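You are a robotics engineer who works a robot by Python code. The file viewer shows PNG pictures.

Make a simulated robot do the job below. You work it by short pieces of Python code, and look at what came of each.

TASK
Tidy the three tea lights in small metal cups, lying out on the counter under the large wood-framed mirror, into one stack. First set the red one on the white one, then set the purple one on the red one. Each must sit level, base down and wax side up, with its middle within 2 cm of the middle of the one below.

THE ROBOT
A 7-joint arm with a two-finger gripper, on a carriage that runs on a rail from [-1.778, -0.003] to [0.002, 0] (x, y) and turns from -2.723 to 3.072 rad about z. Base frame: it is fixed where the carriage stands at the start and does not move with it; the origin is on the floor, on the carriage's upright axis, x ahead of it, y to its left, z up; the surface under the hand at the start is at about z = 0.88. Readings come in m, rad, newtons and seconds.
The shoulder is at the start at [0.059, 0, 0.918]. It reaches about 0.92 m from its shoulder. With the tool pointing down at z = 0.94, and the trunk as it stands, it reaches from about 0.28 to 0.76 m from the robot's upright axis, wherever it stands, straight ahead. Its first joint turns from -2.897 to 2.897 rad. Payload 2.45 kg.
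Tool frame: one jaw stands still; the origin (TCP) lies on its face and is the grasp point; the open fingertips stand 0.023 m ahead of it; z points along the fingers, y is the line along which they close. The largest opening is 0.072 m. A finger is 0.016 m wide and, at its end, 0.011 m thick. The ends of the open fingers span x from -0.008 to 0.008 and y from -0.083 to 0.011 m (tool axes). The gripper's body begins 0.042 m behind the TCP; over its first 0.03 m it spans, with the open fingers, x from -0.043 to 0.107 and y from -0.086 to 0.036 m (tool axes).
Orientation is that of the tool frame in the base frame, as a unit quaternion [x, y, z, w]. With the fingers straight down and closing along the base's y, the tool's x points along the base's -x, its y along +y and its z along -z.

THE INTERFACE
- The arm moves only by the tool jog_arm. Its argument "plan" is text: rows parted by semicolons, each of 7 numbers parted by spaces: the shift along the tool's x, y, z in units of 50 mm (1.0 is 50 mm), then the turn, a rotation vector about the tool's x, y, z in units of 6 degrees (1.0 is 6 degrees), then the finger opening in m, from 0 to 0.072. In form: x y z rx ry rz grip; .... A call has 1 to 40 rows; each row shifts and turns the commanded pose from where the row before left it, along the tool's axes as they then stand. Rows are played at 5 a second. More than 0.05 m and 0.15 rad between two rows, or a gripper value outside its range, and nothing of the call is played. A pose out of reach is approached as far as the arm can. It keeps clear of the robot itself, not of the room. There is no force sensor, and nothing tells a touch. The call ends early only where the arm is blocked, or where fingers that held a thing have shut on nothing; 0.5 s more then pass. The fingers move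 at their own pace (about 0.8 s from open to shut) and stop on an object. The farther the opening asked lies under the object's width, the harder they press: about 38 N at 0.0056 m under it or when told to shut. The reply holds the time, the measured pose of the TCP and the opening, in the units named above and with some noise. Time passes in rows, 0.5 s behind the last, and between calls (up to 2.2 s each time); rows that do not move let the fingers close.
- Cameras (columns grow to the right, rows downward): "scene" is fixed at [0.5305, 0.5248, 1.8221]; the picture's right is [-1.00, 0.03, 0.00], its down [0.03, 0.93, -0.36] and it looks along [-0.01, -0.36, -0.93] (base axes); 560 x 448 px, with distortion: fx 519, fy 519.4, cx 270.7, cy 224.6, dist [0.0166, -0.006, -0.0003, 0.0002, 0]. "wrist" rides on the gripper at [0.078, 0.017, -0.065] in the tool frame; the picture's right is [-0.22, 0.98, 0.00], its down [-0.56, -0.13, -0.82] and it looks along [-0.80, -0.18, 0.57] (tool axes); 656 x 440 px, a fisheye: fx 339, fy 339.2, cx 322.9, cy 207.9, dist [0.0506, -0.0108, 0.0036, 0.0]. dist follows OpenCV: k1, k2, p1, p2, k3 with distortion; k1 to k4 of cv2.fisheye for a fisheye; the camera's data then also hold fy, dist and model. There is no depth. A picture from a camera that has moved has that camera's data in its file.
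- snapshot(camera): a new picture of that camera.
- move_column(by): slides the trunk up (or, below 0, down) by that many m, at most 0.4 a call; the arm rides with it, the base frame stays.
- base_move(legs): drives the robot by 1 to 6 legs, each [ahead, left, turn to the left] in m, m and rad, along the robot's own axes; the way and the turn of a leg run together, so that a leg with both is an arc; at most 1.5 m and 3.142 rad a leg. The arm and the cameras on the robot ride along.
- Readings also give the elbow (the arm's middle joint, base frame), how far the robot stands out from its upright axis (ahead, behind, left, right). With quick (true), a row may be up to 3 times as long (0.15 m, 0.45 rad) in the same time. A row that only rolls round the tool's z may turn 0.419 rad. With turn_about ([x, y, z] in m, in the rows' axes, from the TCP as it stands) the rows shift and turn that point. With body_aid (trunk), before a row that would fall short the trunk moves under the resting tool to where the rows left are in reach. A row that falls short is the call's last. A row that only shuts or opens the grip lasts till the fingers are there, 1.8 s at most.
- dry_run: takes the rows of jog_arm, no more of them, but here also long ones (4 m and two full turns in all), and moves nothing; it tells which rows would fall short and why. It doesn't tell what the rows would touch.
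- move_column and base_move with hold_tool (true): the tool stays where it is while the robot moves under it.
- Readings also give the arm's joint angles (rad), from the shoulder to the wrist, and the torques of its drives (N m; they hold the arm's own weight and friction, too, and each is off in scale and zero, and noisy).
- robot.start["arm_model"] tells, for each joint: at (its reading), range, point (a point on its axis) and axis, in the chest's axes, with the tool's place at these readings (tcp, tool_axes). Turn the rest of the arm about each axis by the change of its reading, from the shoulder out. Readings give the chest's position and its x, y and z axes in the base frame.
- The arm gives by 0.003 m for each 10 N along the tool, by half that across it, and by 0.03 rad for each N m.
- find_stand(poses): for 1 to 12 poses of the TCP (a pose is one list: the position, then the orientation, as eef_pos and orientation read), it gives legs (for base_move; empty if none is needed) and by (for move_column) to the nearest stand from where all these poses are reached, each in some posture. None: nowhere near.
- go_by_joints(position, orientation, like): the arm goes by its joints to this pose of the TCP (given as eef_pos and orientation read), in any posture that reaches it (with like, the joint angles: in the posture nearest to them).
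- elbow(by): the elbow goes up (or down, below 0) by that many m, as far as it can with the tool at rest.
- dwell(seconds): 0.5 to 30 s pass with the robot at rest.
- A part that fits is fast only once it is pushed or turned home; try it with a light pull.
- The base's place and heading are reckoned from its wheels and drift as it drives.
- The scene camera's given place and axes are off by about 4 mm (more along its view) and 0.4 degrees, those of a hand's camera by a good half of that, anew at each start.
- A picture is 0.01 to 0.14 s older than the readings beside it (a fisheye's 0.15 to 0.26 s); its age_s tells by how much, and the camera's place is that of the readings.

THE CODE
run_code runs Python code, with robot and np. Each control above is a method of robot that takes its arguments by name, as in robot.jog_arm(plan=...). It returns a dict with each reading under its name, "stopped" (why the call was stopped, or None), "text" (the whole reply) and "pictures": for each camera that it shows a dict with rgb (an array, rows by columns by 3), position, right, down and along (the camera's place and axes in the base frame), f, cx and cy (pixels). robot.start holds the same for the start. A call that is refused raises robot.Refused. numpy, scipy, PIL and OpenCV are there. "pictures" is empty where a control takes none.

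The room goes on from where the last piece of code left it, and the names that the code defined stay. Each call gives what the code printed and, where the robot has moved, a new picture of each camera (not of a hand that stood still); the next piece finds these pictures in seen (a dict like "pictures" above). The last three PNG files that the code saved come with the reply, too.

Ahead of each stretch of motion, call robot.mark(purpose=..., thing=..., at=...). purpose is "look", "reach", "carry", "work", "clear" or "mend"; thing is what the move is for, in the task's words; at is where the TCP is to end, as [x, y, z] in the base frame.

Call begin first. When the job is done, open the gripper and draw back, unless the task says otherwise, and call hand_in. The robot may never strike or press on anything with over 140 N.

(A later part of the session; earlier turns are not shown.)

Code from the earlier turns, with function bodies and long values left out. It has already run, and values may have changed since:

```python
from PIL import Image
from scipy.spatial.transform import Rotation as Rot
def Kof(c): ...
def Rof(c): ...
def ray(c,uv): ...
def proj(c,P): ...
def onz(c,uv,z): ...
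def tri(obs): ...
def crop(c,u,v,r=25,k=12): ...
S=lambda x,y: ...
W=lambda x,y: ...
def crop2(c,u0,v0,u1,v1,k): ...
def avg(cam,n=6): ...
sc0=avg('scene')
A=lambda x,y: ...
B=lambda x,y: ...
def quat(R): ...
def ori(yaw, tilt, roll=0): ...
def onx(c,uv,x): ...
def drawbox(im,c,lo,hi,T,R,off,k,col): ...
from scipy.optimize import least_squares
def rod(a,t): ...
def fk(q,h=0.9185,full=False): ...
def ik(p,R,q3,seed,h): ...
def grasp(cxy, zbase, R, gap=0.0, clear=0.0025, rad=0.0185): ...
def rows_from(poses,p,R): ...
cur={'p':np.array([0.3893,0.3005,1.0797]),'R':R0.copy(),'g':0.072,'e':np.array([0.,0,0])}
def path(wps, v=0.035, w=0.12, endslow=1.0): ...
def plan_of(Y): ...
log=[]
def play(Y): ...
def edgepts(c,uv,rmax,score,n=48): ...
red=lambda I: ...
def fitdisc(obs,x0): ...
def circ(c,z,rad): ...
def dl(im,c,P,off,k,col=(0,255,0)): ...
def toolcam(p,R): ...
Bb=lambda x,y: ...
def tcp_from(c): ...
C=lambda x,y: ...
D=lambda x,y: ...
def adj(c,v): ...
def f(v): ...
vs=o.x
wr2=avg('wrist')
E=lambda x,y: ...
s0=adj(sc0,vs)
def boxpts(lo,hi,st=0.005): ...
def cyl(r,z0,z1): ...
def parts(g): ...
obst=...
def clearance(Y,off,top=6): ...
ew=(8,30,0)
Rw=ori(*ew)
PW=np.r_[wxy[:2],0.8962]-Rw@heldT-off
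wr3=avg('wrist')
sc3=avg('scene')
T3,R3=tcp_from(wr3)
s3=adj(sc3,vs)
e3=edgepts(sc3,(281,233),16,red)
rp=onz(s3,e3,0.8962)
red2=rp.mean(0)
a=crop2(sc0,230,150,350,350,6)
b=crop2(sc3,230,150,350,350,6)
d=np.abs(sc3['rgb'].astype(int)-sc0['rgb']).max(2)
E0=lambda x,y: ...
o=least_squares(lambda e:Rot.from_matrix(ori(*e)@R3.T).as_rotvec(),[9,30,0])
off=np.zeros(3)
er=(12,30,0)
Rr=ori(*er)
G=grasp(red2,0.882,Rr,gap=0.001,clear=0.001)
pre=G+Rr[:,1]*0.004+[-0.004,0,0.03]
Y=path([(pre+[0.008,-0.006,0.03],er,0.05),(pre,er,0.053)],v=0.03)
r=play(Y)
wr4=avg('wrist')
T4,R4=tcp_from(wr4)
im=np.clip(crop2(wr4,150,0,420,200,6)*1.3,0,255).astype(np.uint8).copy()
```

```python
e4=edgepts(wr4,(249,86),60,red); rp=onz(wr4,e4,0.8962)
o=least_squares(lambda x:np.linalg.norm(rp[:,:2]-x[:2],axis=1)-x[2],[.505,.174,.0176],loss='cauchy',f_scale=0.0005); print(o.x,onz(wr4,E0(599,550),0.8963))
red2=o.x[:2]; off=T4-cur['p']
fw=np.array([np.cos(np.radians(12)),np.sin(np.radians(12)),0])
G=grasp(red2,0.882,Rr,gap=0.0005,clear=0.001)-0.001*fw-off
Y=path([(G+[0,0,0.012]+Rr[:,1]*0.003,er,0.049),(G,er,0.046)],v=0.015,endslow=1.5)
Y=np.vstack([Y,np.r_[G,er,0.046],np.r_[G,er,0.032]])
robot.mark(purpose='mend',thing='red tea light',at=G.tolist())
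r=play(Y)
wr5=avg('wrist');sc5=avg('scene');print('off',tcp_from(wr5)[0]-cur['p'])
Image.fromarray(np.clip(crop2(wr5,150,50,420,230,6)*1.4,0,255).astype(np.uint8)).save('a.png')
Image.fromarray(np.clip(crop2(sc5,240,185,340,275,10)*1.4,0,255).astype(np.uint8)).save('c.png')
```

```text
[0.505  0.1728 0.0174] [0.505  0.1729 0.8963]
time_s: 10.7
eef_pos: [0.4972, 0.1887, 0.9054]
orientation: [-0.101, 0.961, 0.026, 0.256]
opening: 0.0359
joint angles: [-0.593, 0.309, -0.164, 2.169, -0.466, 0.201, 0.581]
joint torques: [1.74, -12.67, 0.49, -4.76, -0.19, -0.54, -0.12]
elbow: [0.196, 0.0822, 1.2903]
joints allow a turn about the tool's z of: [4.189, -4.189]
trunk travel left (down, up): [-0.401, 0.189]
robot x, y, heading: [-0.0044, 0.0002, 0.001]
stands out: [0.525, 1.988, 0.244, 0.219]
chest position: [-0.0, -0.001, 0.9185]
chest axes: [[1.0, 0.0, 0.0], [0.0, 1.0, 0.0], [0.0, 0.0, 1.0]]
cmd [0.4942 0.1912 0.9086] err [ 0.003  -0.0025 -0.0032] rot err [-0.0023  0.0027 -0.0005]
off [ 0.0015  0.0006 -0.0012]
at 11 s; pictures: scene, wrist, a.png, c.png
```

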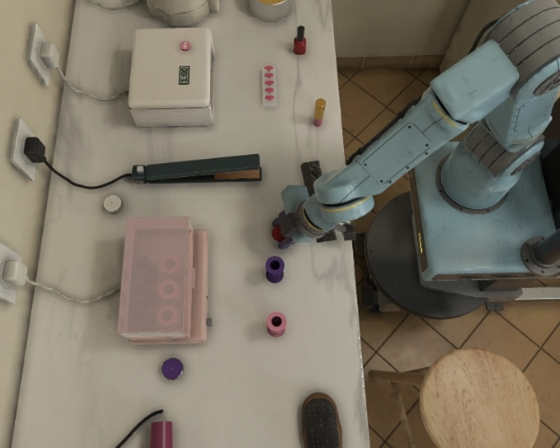

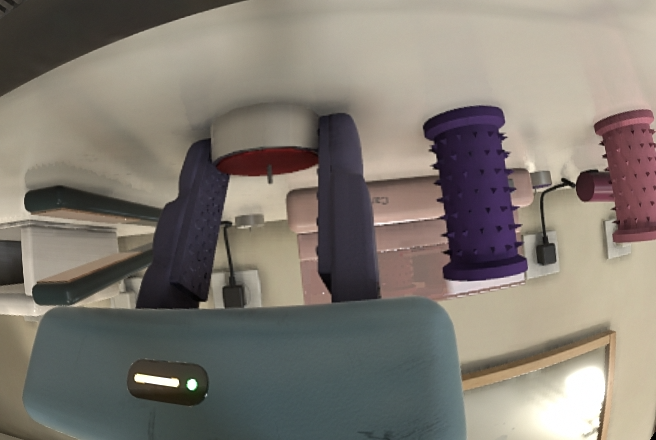

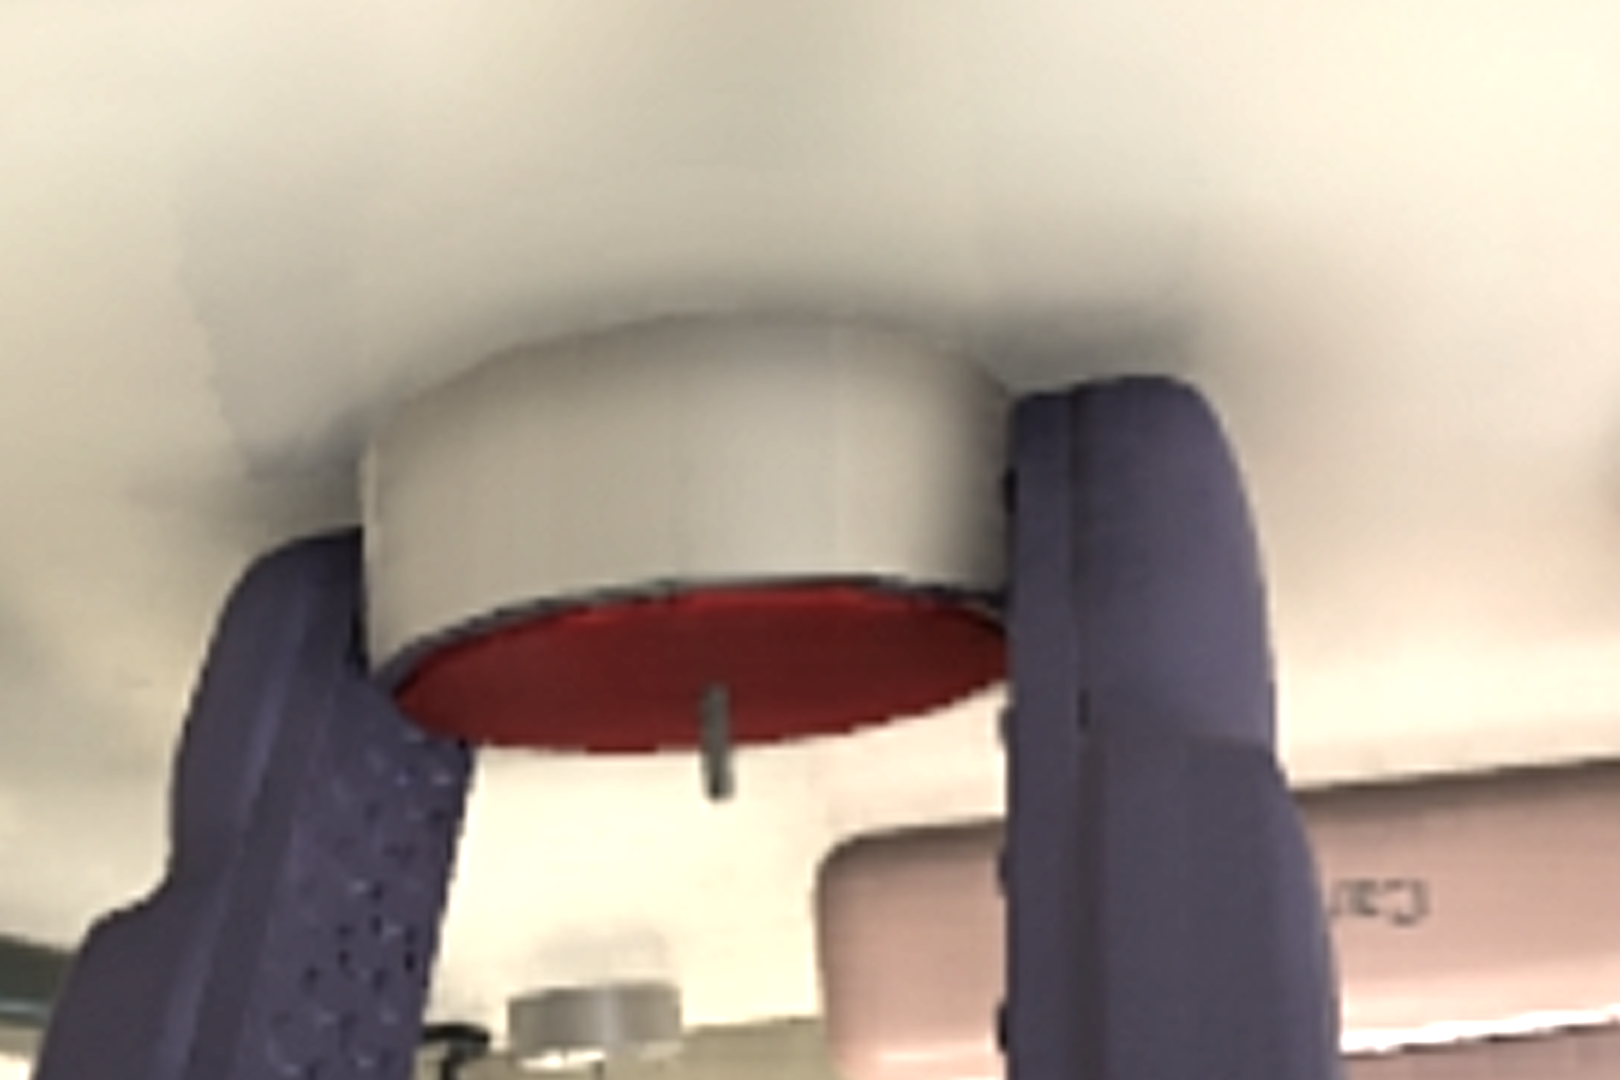

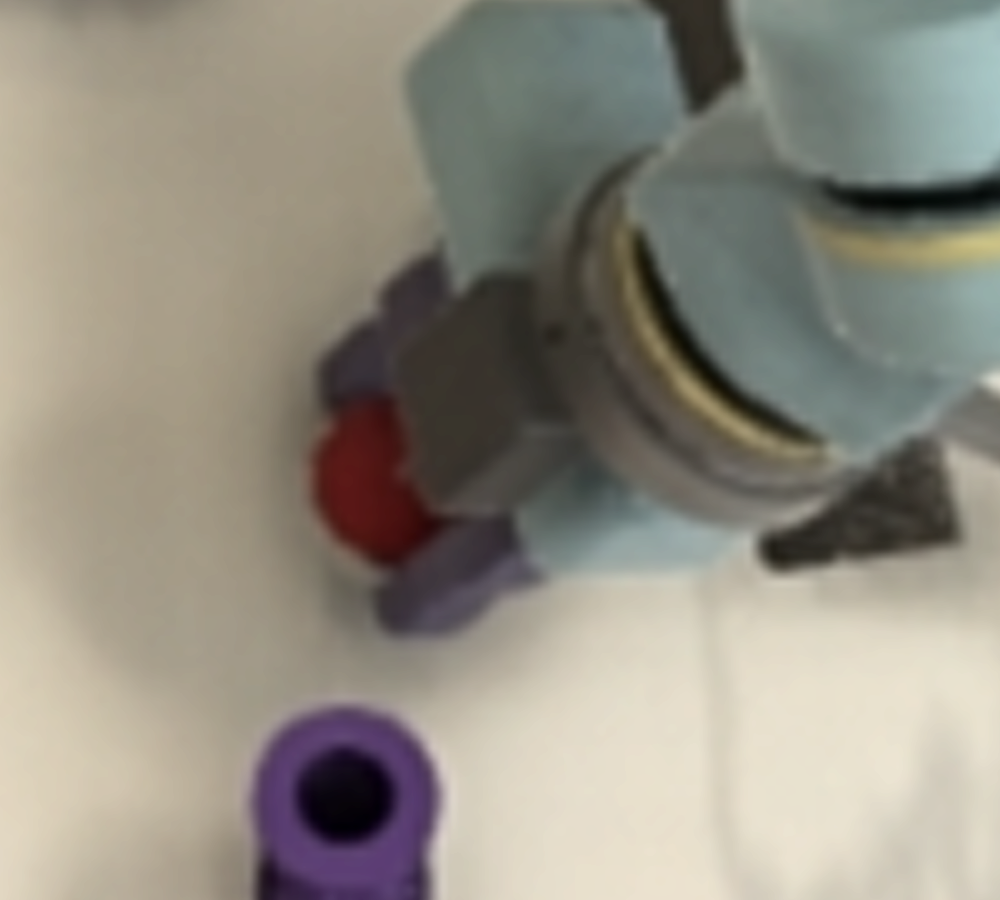

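```python
Y=path([(G+[0.003,-0.003,0.022],er,0.032)],v=0.012)
robot.mark(purpose='carry',thing='red tea light',at=PW.tolist())
r=play(Y)
wr6=avg('wrist');print('off',tcp_from(wr6)[0]-cur['p'])
Image.fromarray(np.clip(np.vstack([crop2(wr5,170,90,380,200,6),crop2(wr6,170,90,380,200,6)])*1.4,0,255).astype(np.uint8)).save('a.png')
def cen(c,score,th,box):
    m=score(c['rgb'].astype(float))>th; u0,v0,u1,v1=box; v,u=np.nonzero(m[v0:v1,u0:u1]); return round(u.mean()+u0,2),round(v.mean()+v0,2),len(u)
for c in(wr2,wr5,wr6): print(cen(c,red,30,(200,100,330,195)))
```

```text
time_s: 12.1
eef_pos: [0.5018, 0.1864, 0.9281]
orientation: [-0.102, 0.961, 0.026, 0.256]
opening: 0.0359
joint angles: [-0.527, 0.269, -0.098, 2.133, -0.445, 0.286, 0.497]
joint torques: [1.84, -12.89, 0.6, -5.33, -0.11, -0.54, -0.16]
elbow: [0.1862, 0.0674, 1.2996]
joints allow a turn about the tool's z of: [4.363, -4.189]
trunk travel left (down, up): [-0.401, 0.189]
robot x, y, heading: [-0.0043, 0.0002, 0.001]
stands out: [0.529, 1.988, 0.244, 0.219]
chest position: [-0.0, -0.0011, 0.9185]
chest axes: [[1.0, 0.0, 0.0001], [0.0, 1.0, 0.0001], [-0.0001, -0.0001, 1.0]]
cmd [0.4972 0.1882 0.9306] err [ 0.0046 -0.0018 -0.0025] rot err [-0.0029  0.0026  0.0014]
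off [ 0.0029 -0.0002  0.0013]
(np.float64(267.14), np.float64(163.1), 1971)
(np.float64(267.53), np.float64(161.7), 1990)
(np.float64(267.27), np.float64(161.66), 1976)
at 12 s; pictures: scene, wrist, a.png
```

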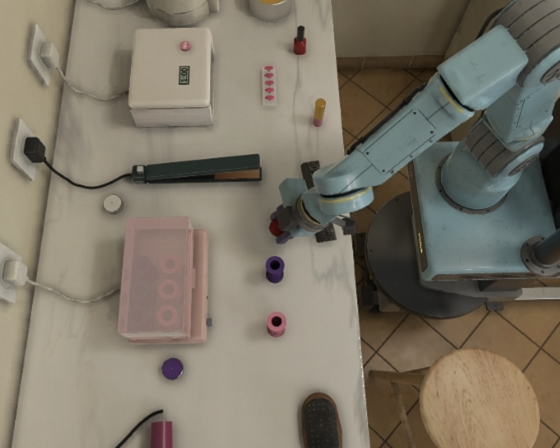

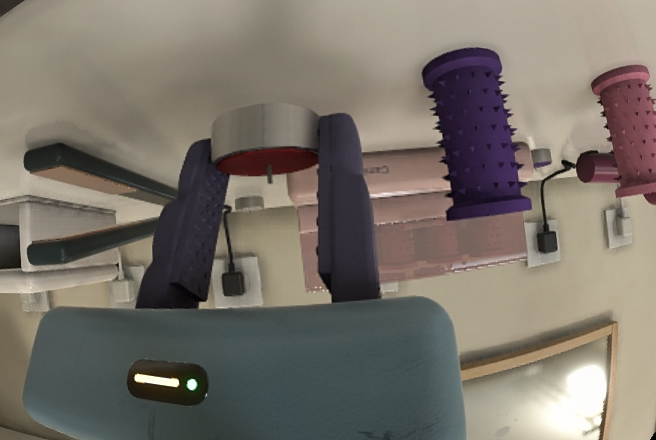

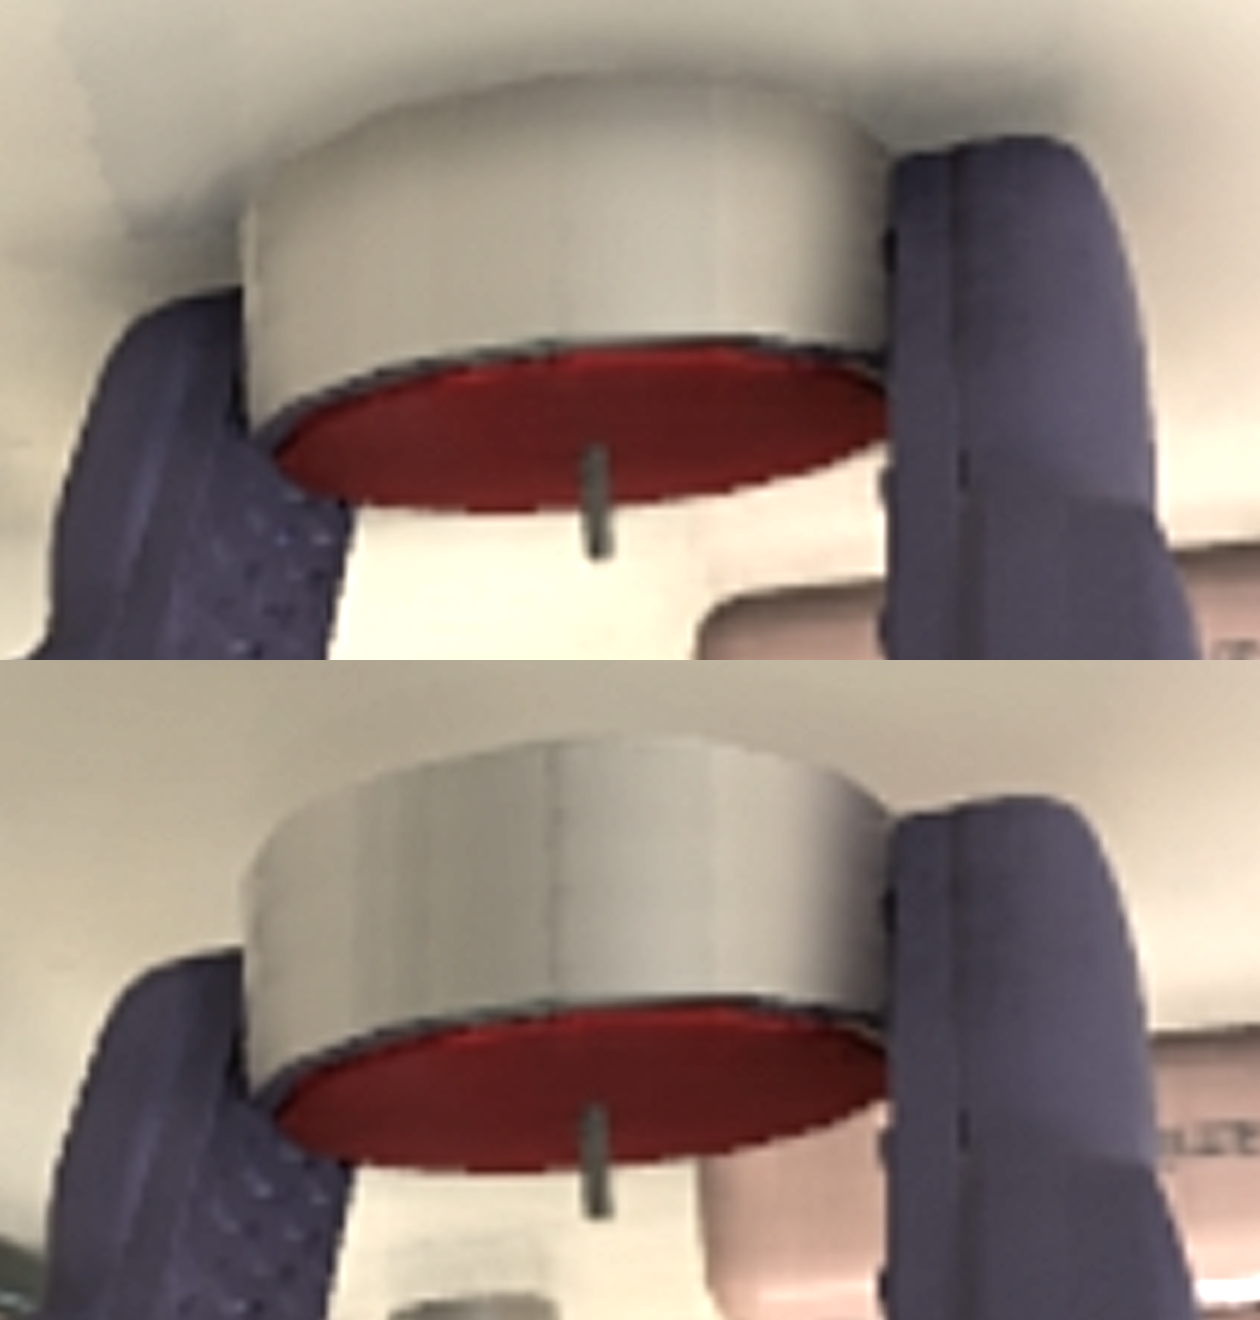

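```python
off=np.array([0.002,-0.0002,-0.0005])
heldT=Rr.T@(np.r_[red2+0.001*Rr[:2,1],0.882]-(G+off)); print(heldT)
wxy=np.array([0.832,0.102])
PW=np.r_[wxy,0.8962]-Rw@heldT-off
g=0.032
Y=path([(np.array([0.53,0.16,0.962]),(11,30,0),g),(np.array([0.63,0.128,0.975]),(9,30,0),g),(np.array([0.76,0.122,0.972]),ew,g),(PW+[-0.008,0,0.026],ew,g)],v=0.032)
cl=clearance(Y,off,5); dr=robot.dry_run(plan=plan_of(Y))['text']; print(len(Y),cl,dr)
if cl[0][1]>0.012 and dr.startswith('every'):
    robot.mark(purpose='carry',thing='red tea light',at=PW.tolist())
    r=play(Y)
    wr7=avg('wrist');sc7=avg('scene');print('off',tcp_from(wr7)[0]-cur['p'],cen(wr7,red,30,(200,100,330,195)))
    im=np.clip(crop2(wr7,150,0,420,200,6)*1.3,0,255).astype(np.uint8).copy()
    for z in(0.8962,0.882): dl(im,wr7,circ(wxy,z,0.0185),(150,0),6)
    Image.fromarray(im).save('a.png')
    Image.fromarray(np.clip(crop2(sc7,70,130,230,260,8)*1.3,0,255).astype(np.uint8)).save('c.png')
```

```text
[ 0.0089 -0.0186  0.025 ]
14 [(('mov', 'straight_back'), (0.0146, 11)), (('mov', 'straight_mid'), (0.0165, 8)), (('mov', 'straight_tip'), (0.0195, 5)), (('body', 'box'), (0.0216, 12)), (('fix', 'box'), (0.0256, 6))] every row is in reach
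Traceback (most recent call last):
  File "code20", line 9, in <module>
    if cl[0][1]>0.012 and dr.startswith('every'):
       ^^^^^^^^^^^^^^
TypeError: '>' not supported between instances of 'tuple' and 'float'
at 12 s; pictures: scene, wrist
```

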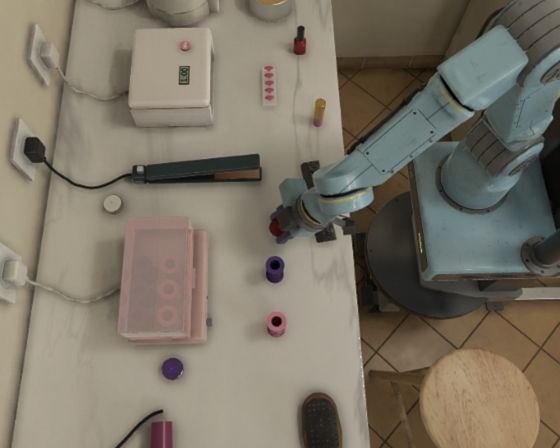

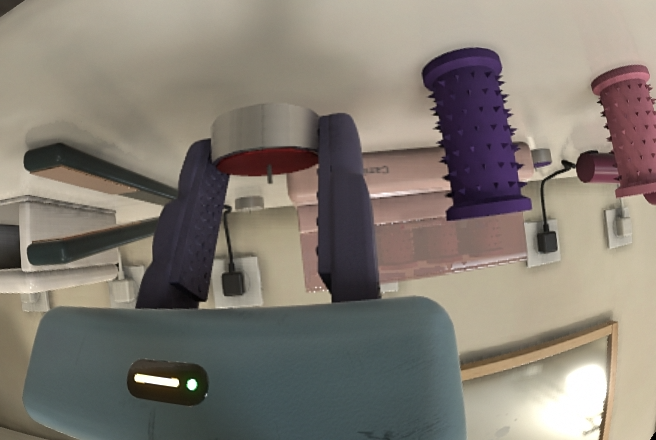

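```python
robot.mark(purpose='carry',thing='red tea light',at=PW.tolist())
r=play(Y)
wr7=avg('wrist');sc7=avg('scene');print('off',tcp_from(wr7)[0]-cur['p'],cen(wr7,red,30,(200,100,330,195)))
im=np.clip(crop2(wr7,150,0,420,200,6)*1.3,0,255).astype(np.uint8).copy()
for z in(0.8962,0.882): dl(im,wr7,circ(wxy,z,0.0185),(150,0),6)
Image.fromarray(im).save('a.png')
Image.fromarray(np.clip(crop2(sc7,70,130,230,260,8)*1.3,0,255).astype(np.uint8)).save('c.png')
```

```text
time_s: 15.3
eef_pos: [0.8189, 0.1194, 0.9454]
orientation: [-0.068, 0.963, 0.02, 0.259]
opening: 0.0359
joint angles: [-0.126, 0.949, 0.087, 0.805, -0.368, 1.009, -0.209]
joint torques: [1.5, -23.21, 0.64, -7.03, -0.27, -0.68, -0.22]
elbow: [0.4081, 0.0452, 1.1232]
joints allow a turn about the tool's z of: [3.665, -2.967]
trunk travel left (down, up): [-0.401, 0.189]
robot x, y, heading: [-0.0044, 0.0002, 0.001]
stands out: [0.844, 1.988, 0.244, 0.219]
chest position: [-0.0, -0.001, 0.9185]
chest axes: [[1.0, 0.0, 0.0001], [0.0, 1.0, 0.0], [-0.0001, 0.0, 1.0]]
cmd [0.8146 0.12   0.9488] err [ 0.0043 -0.0006 -0.0034] rot err [ 0.0036 -0.0016  0.0022]
off [ 0.0018  0.0003 -0.0018] (np.float64(263.57), np.float64(161.78), 1643)
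at 15 s; pictures: scene, wrist, a.png, c.png
```

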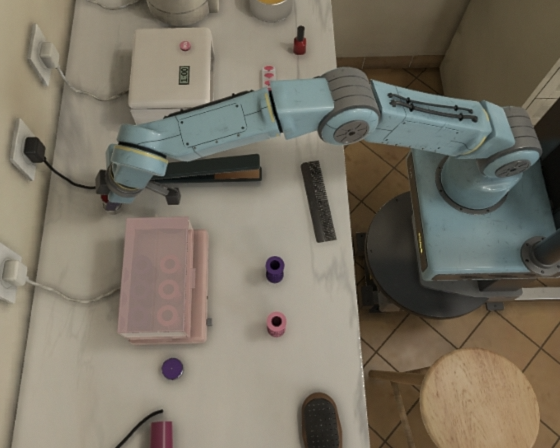

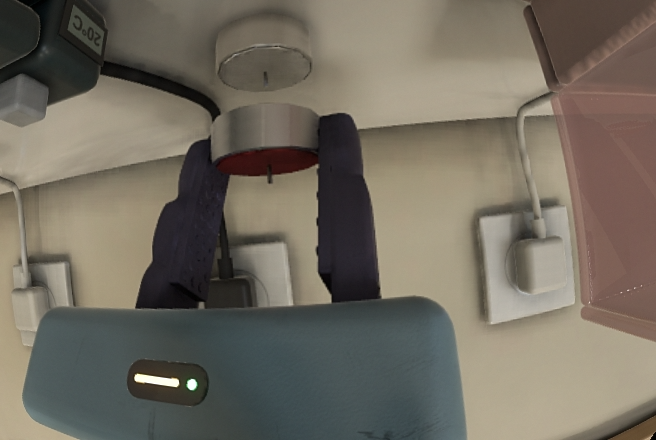

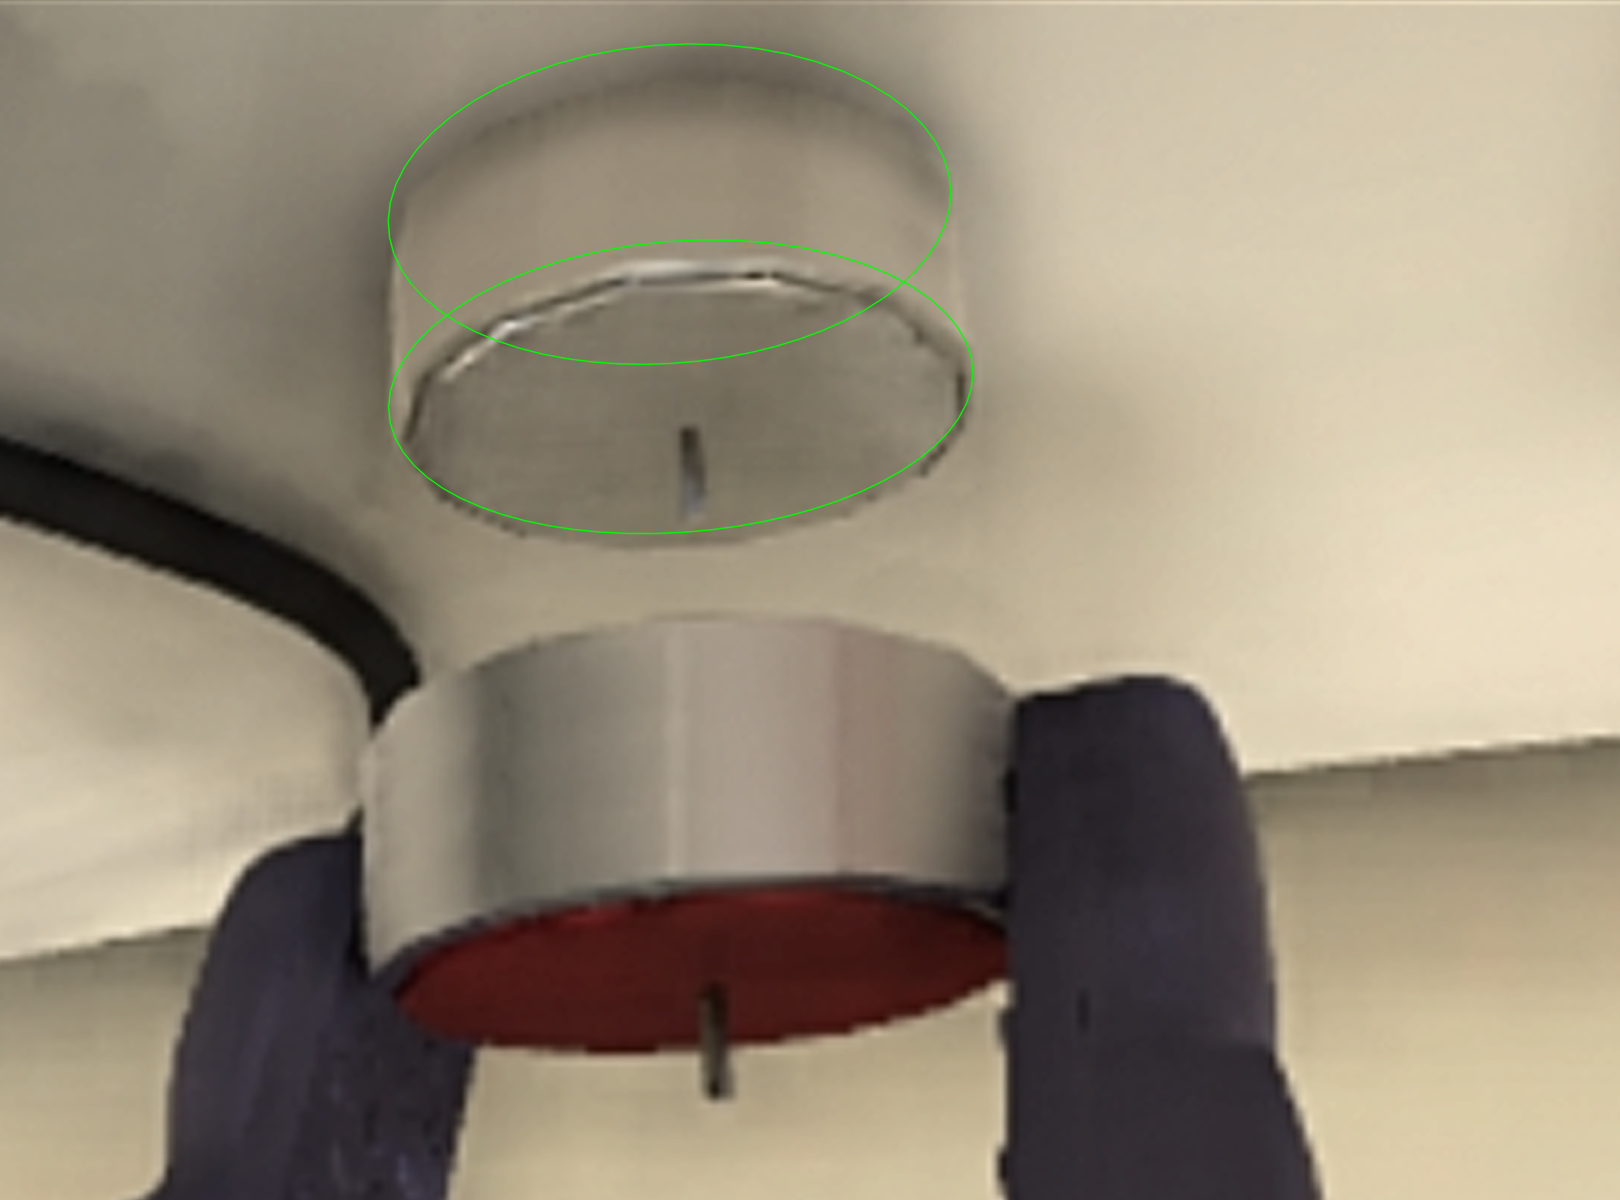

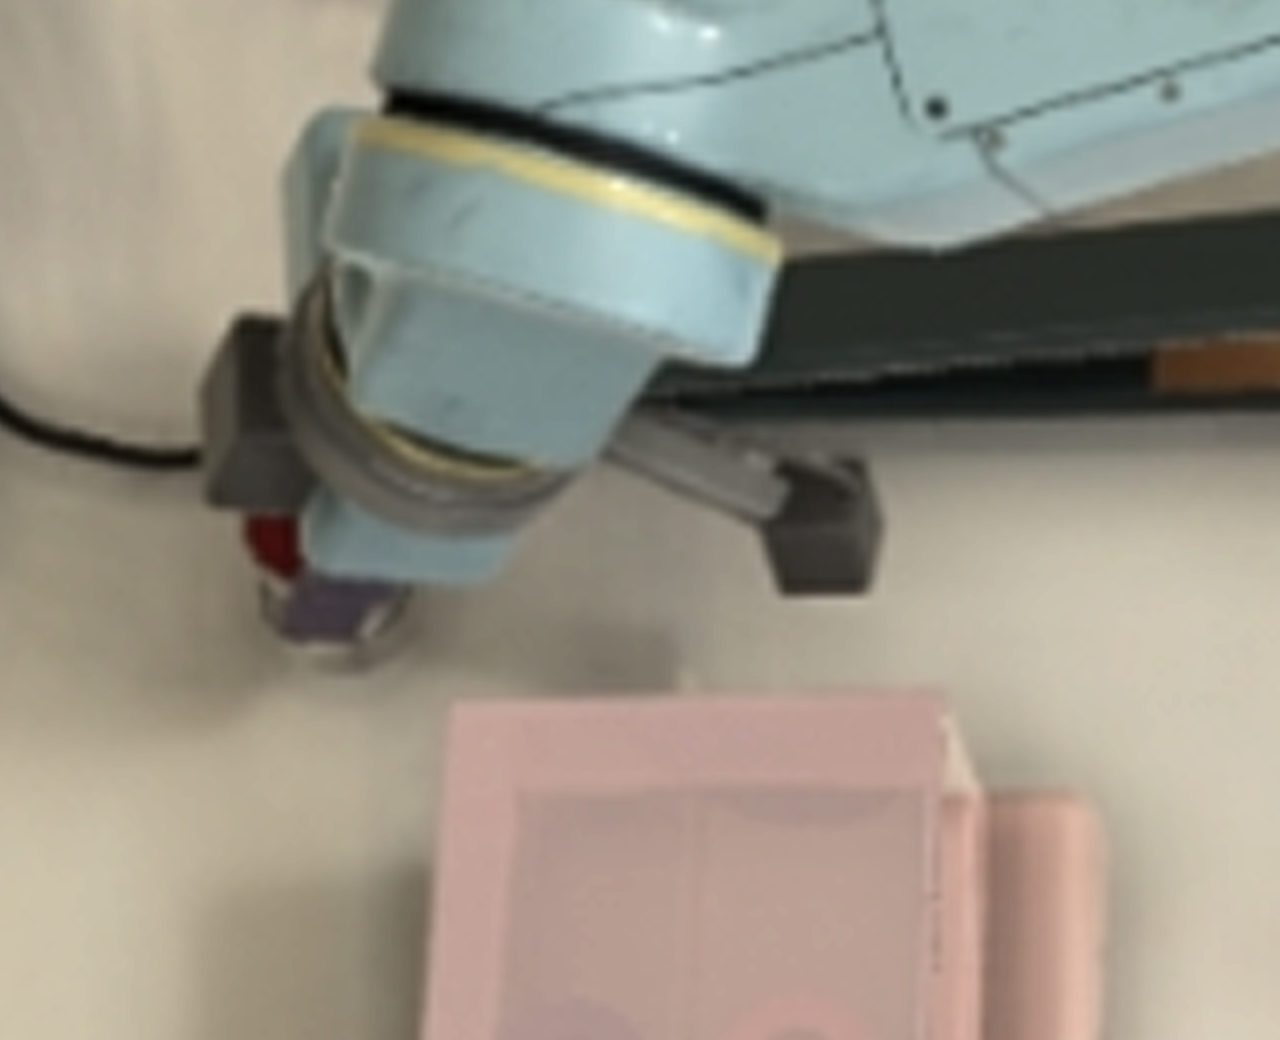

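```python
T7,R7=tcp_from(wr7)
d=ray(wr7,E0(688,428)); dist=np.linalg.norm(np.r_[wxy,.8962]-wr7['position'])*583/574
w_size=wr7['position']+d*dist
print(w_size,onz(wr7,E0(688,428),0.8962),tri([(s0,A(311,317)),(wr7,E0(688,428))]),tri([(wr3,E0(752,795)),(wr7,E0(688,428))]))
wtop=(w_size+onz(wr7,E0(688,428),0.8962))/2
base_now=T7+R7@heldT; delta=wtop-base_now; print(base_now,delta)
PW=cur['p']+delta+[0,0,0.0002]
Y=path([(PW+[-0.001,0,0.012],ew,g),(PW,ew,g)],v=0.012,endslow=2)
print(clearance(Y,off,3))
robot.mark(purpose='carry',thing='red tea light',at=PW.tolist())
r=play(Y)
wr8=avg('wrist');sc8=avg('scene');print('off',tcp_from(wr8)[0]-cur['p'],cen(wr8,red,20,(200,100,330,195)))
im=np.clip(crop2(wr8,150,0,420,200,6)*1.5,0,255).astype(np.uint8).copy()
Image.fromarray(im).save('a.png')
Image.fromarray(np.clip(crop2(sc8,70,150,170,240,10)*1.3,0,255).astype(np.uint8)).save('c.png')
```

```text
[0.8346 0.1018 0.8965] [0.8352 0.1017 0.8962] (array([0.8309, 0.1038, 0.898 ]), [0.0015, 0.0015]) (array([0.8393, 0.1005, 0.8939]), [0.0004, 0.0004])
[0.8239 0.1027 0.9208] [ 0.011  -0.0009 -0.0245]
[(('mov', 'straight_back'), (0.0201, 5)), (('flange', 'box'), (0.0207, 5)), (('body', 'straight_back'), (0.0214, 5))]
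time_s: 16.8
eef_pos: [0.8307, 0.1166, 0.92]
orientation: [-0.068, 0.963, 0.02, 0.259]
opening: 0.0359
joint angles: [-0.12, 1.005, 0.087, 0.763, -0.363, 0.995, -0.211]
joint torques: [2.33, -24.16, 1.43, -7.63, -0.08, -0.72, -0.2]
elbow: [0.4211, 0.0457, 1.1027]
joints allow a turn about the tool's z of: [3.665, -2.967]
trunk travel left (down, up): [-0.401, 0.189]
robot x, y, heading: [-0.0044, 0.0002, 0.001]
stands out: [0.855, 1.988, 0.244, 0.219]
chest position: [0.0001, -0.001, 0.9185]
chest axes: [[1.0, 0.0, -0.0001], [0.0, 1.0, 0.0], [0.0001, 0.0, 1.0]]
cmd [0.8256 0.119  0.9245] err [ 0.0051 -0.0024 -0.0045] rot err [ 0.0036 -0.0016  0.0022]
off [ 0.0035 -0.001  -0.0017] (np.float64(267.28), np.float64(161.81), 2015)
at 17 s; pictures: scene, wrist, a.png, c.png
```

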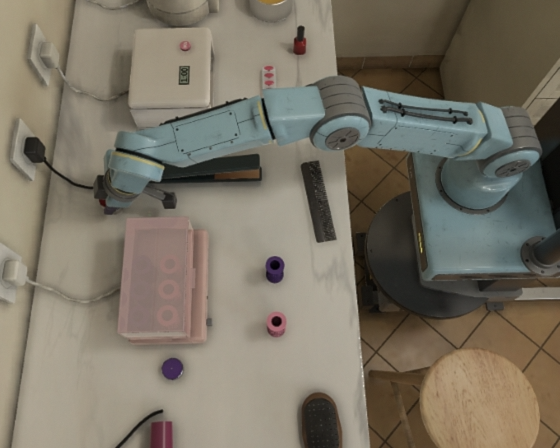

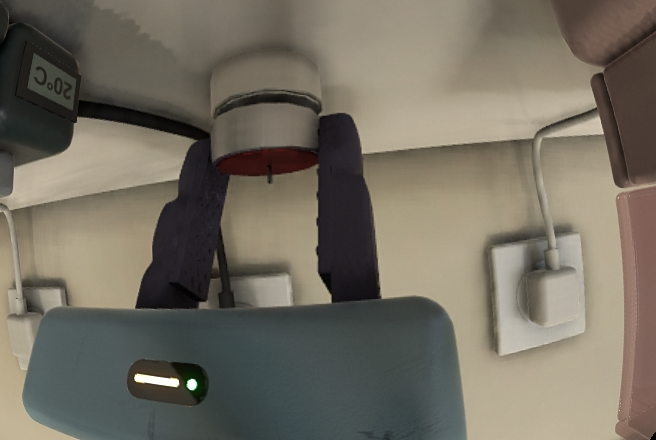

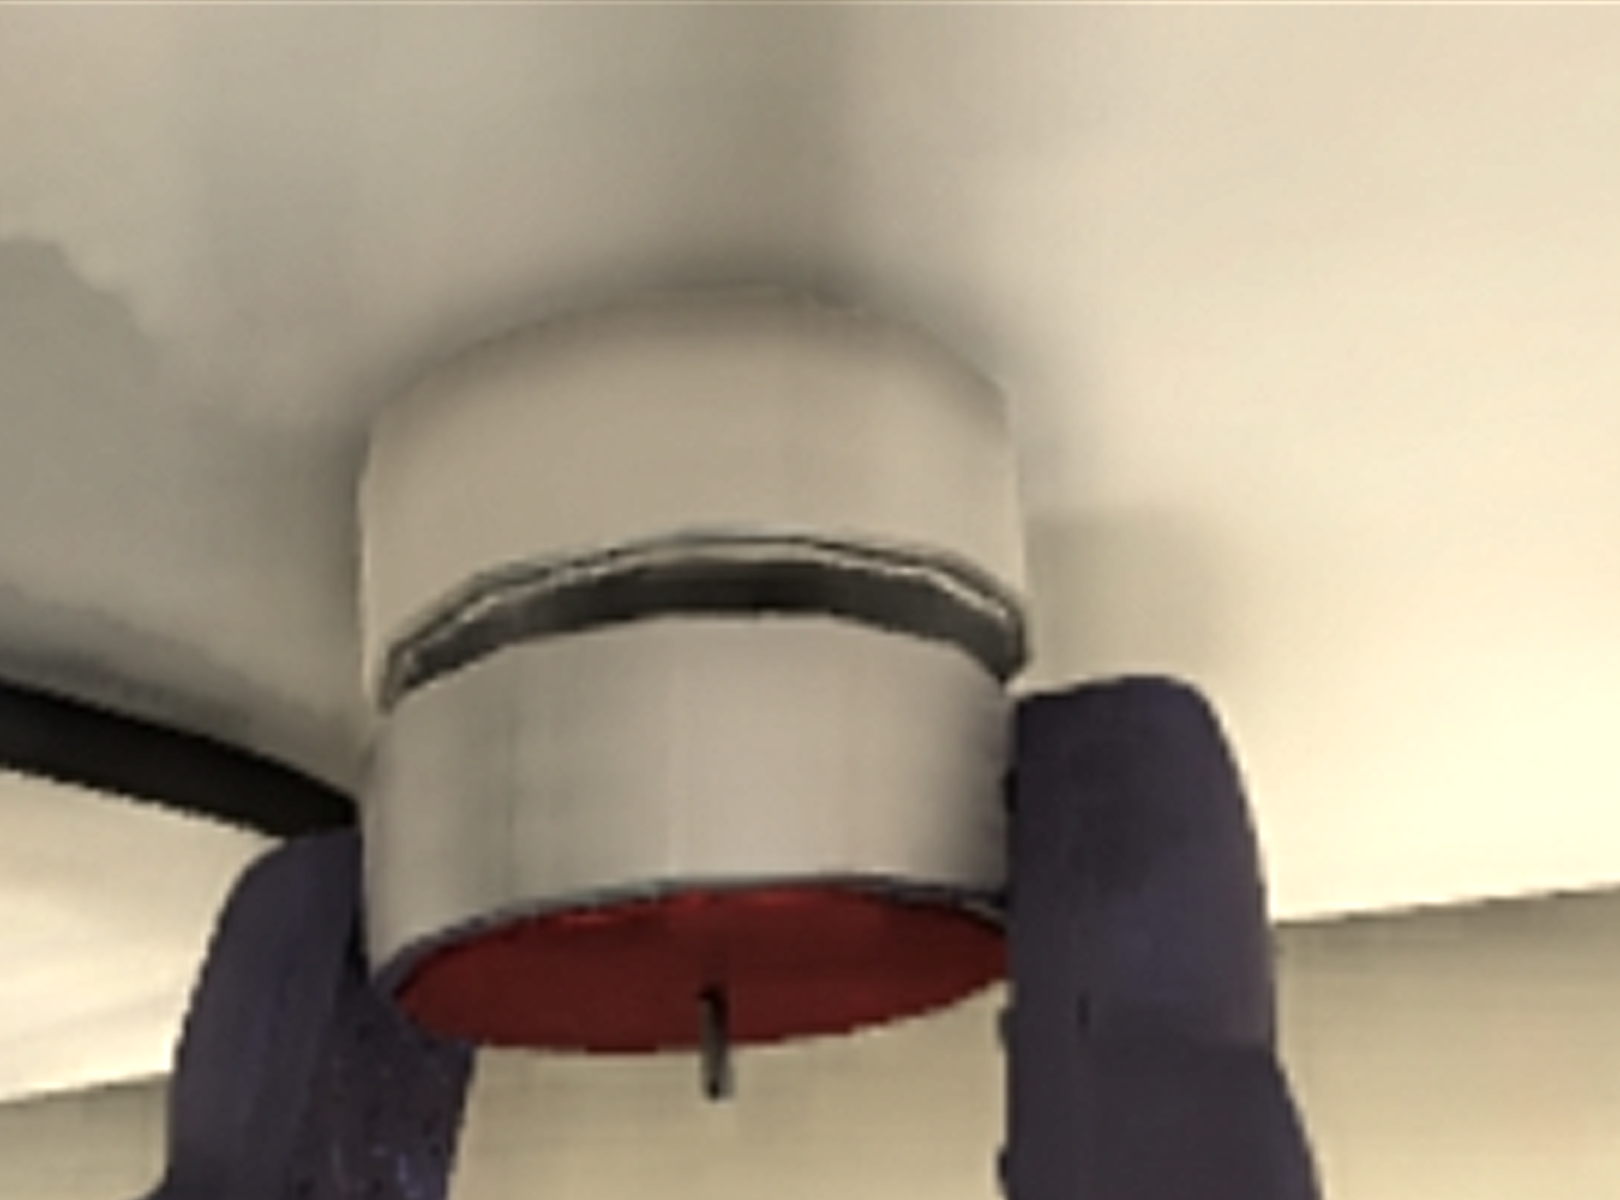

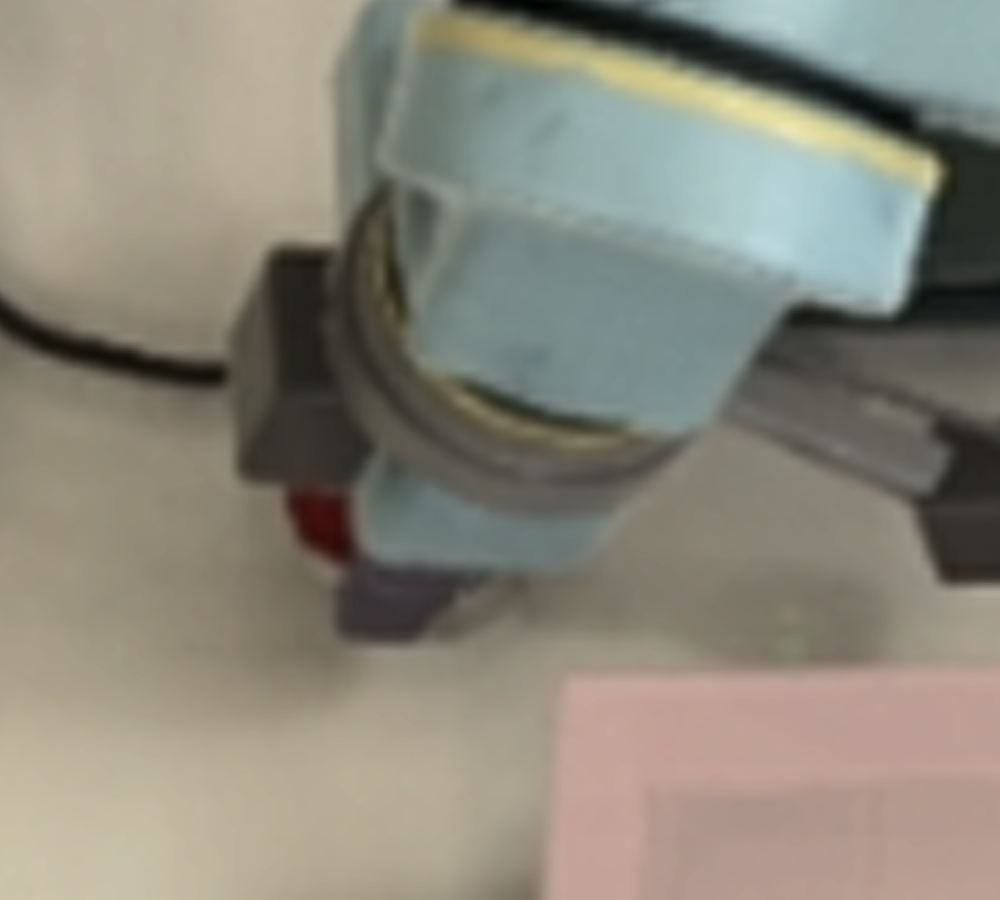

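```python
fw=np.array([np.cos(np.radians(8)),np.sin(np.radians(8)),0])
PW=cur['p']-0.0035*fw+[0,0.0003,-0.0022]
robot.mark(purpose='carry',thing='red tea light',at=PW.tolist())
r=play(np.array([np.r_[PW+[0.0005,0,0.0015],ew,g],np.r_[PW,ew,g]]))
wr9=avg('wrist',3)
Y0=np.array([np.r_[PW,ew,0.046]])
cur['g']=0.046
up=PW+[-0.012,0.004,0.05]
Y=np.vstack([Y0,np.r_[PW+Rw[:,1]*0.003+[0,0,.001],ew,0.046],np.r_[PW+Rw[:,1]*0.004+[0,0,.008],ew,0.046],np.r_[PW+Rw[:,1]*0.004+[-.002,0,.022],ew,0.046],np.r_[PW+Rw[:,1]*0.004+[-.007,0,.04],ew,0.046],np.r_[up,ew,0.046]])
print(clearance(Y,off,3))
Image.fromarray(np.clip(crop2(wr9,150,0,420,200,5)*1.5,0,255).astype(np.uint8)).save('a.png')
if r['stopped'] is None:
    robot.mark(purpose='clear',thing='red tea light',at=up.tolist())
    r=play(Y)
    wr10=avg('wrist');sc10=avg('scene');print('off',tcp_from(wr10)[0]-cur['p'])
    Image.fromarray(np.clip(crop2(wr10,150,0,420,200,5)*1.5,0,255).astype(np.uint8)).save('b.png')
```

```text
time_s: 17.6
eef_pos: [0.8245, 0.1161, 0.9199]
orientation: [-0.068, 0.963, 0.02, 0.259]
opening: 0.0359
joint angles: [-0.119, 0.988, 0.089, 0.805, -0.358, 0.963, -0.199]
joint torques: [1.48, -23.6, 0.88, -6.77, -0.17, -0.53, -0.12]
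elbow: [0.4154, 0.0443, 1.1091]
joints allow a turn about the tool's z of: [3.665, -2.967]
trunk travel left (down, up): [-0.401, 0.189]
robot x, y, heading: [-0.0044, 0.0002, 0.001]
stands out: [0.851, 1.988, 0.244, 0.219]
chest position: [-0.0, -0.001, 0.9185]
chest axes: [[1.0, 0.0, 0.0001], [0.0, 1.0, 0.0], [-0.0001, 0.0, 1.0]]
cmd [0.8222 0.1189 0.9223] err [ 0.0023 -0.0028 -0.0024] rot err [ 0.0036 -0.0016  0.0022]
[(('mov', 'straight_back'), (0.0158, 0)), (('flange', 'box'), (0.0177, 1)), (('body', 'straight_back'), (0.0192, 0))]
time_s: 19.5
eef_pos: [0.8145, 0.1219, 0.9704]
orientation: [-0.068, 0.963, 0.02, 0.259]
opening: 0.0459
joint angles: [-0.136, 0.92, 0.077, 0.791, -0.377, 1.061, -0.223]
joint torques: [1.91, -23.61, 1.11, -7.41, -0.19, -0.64, -0.14]
elbow: [0.402, 0.049, 1.133]
joints allow a turn about the tool's z of: [3.665, -2.967]
trunk travel left (down, up): [-0.401, 0.189]
robot x, y, heading: [-0.0043, 0.0002, 0.001]
stands out: [0.839, 1.988, 0.244, 0.219]
chest position: [0.0001, -0.001, 0.9185]
chest axes: [[1.0, 0.0, -0.0001], [0.0, 1.0, 0.0], [0.0001, 0.0, 1.0]]
cmd [0.8102 0.1229 0.9723] err [ 0.0043 -0.001  -0.0019] rot err [ 0.0036 -0.0016  0.0022]
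off [0.0003 0.0019 0.    ]
at 19 s; pictures: scene, wrist, a.png, b.png
```

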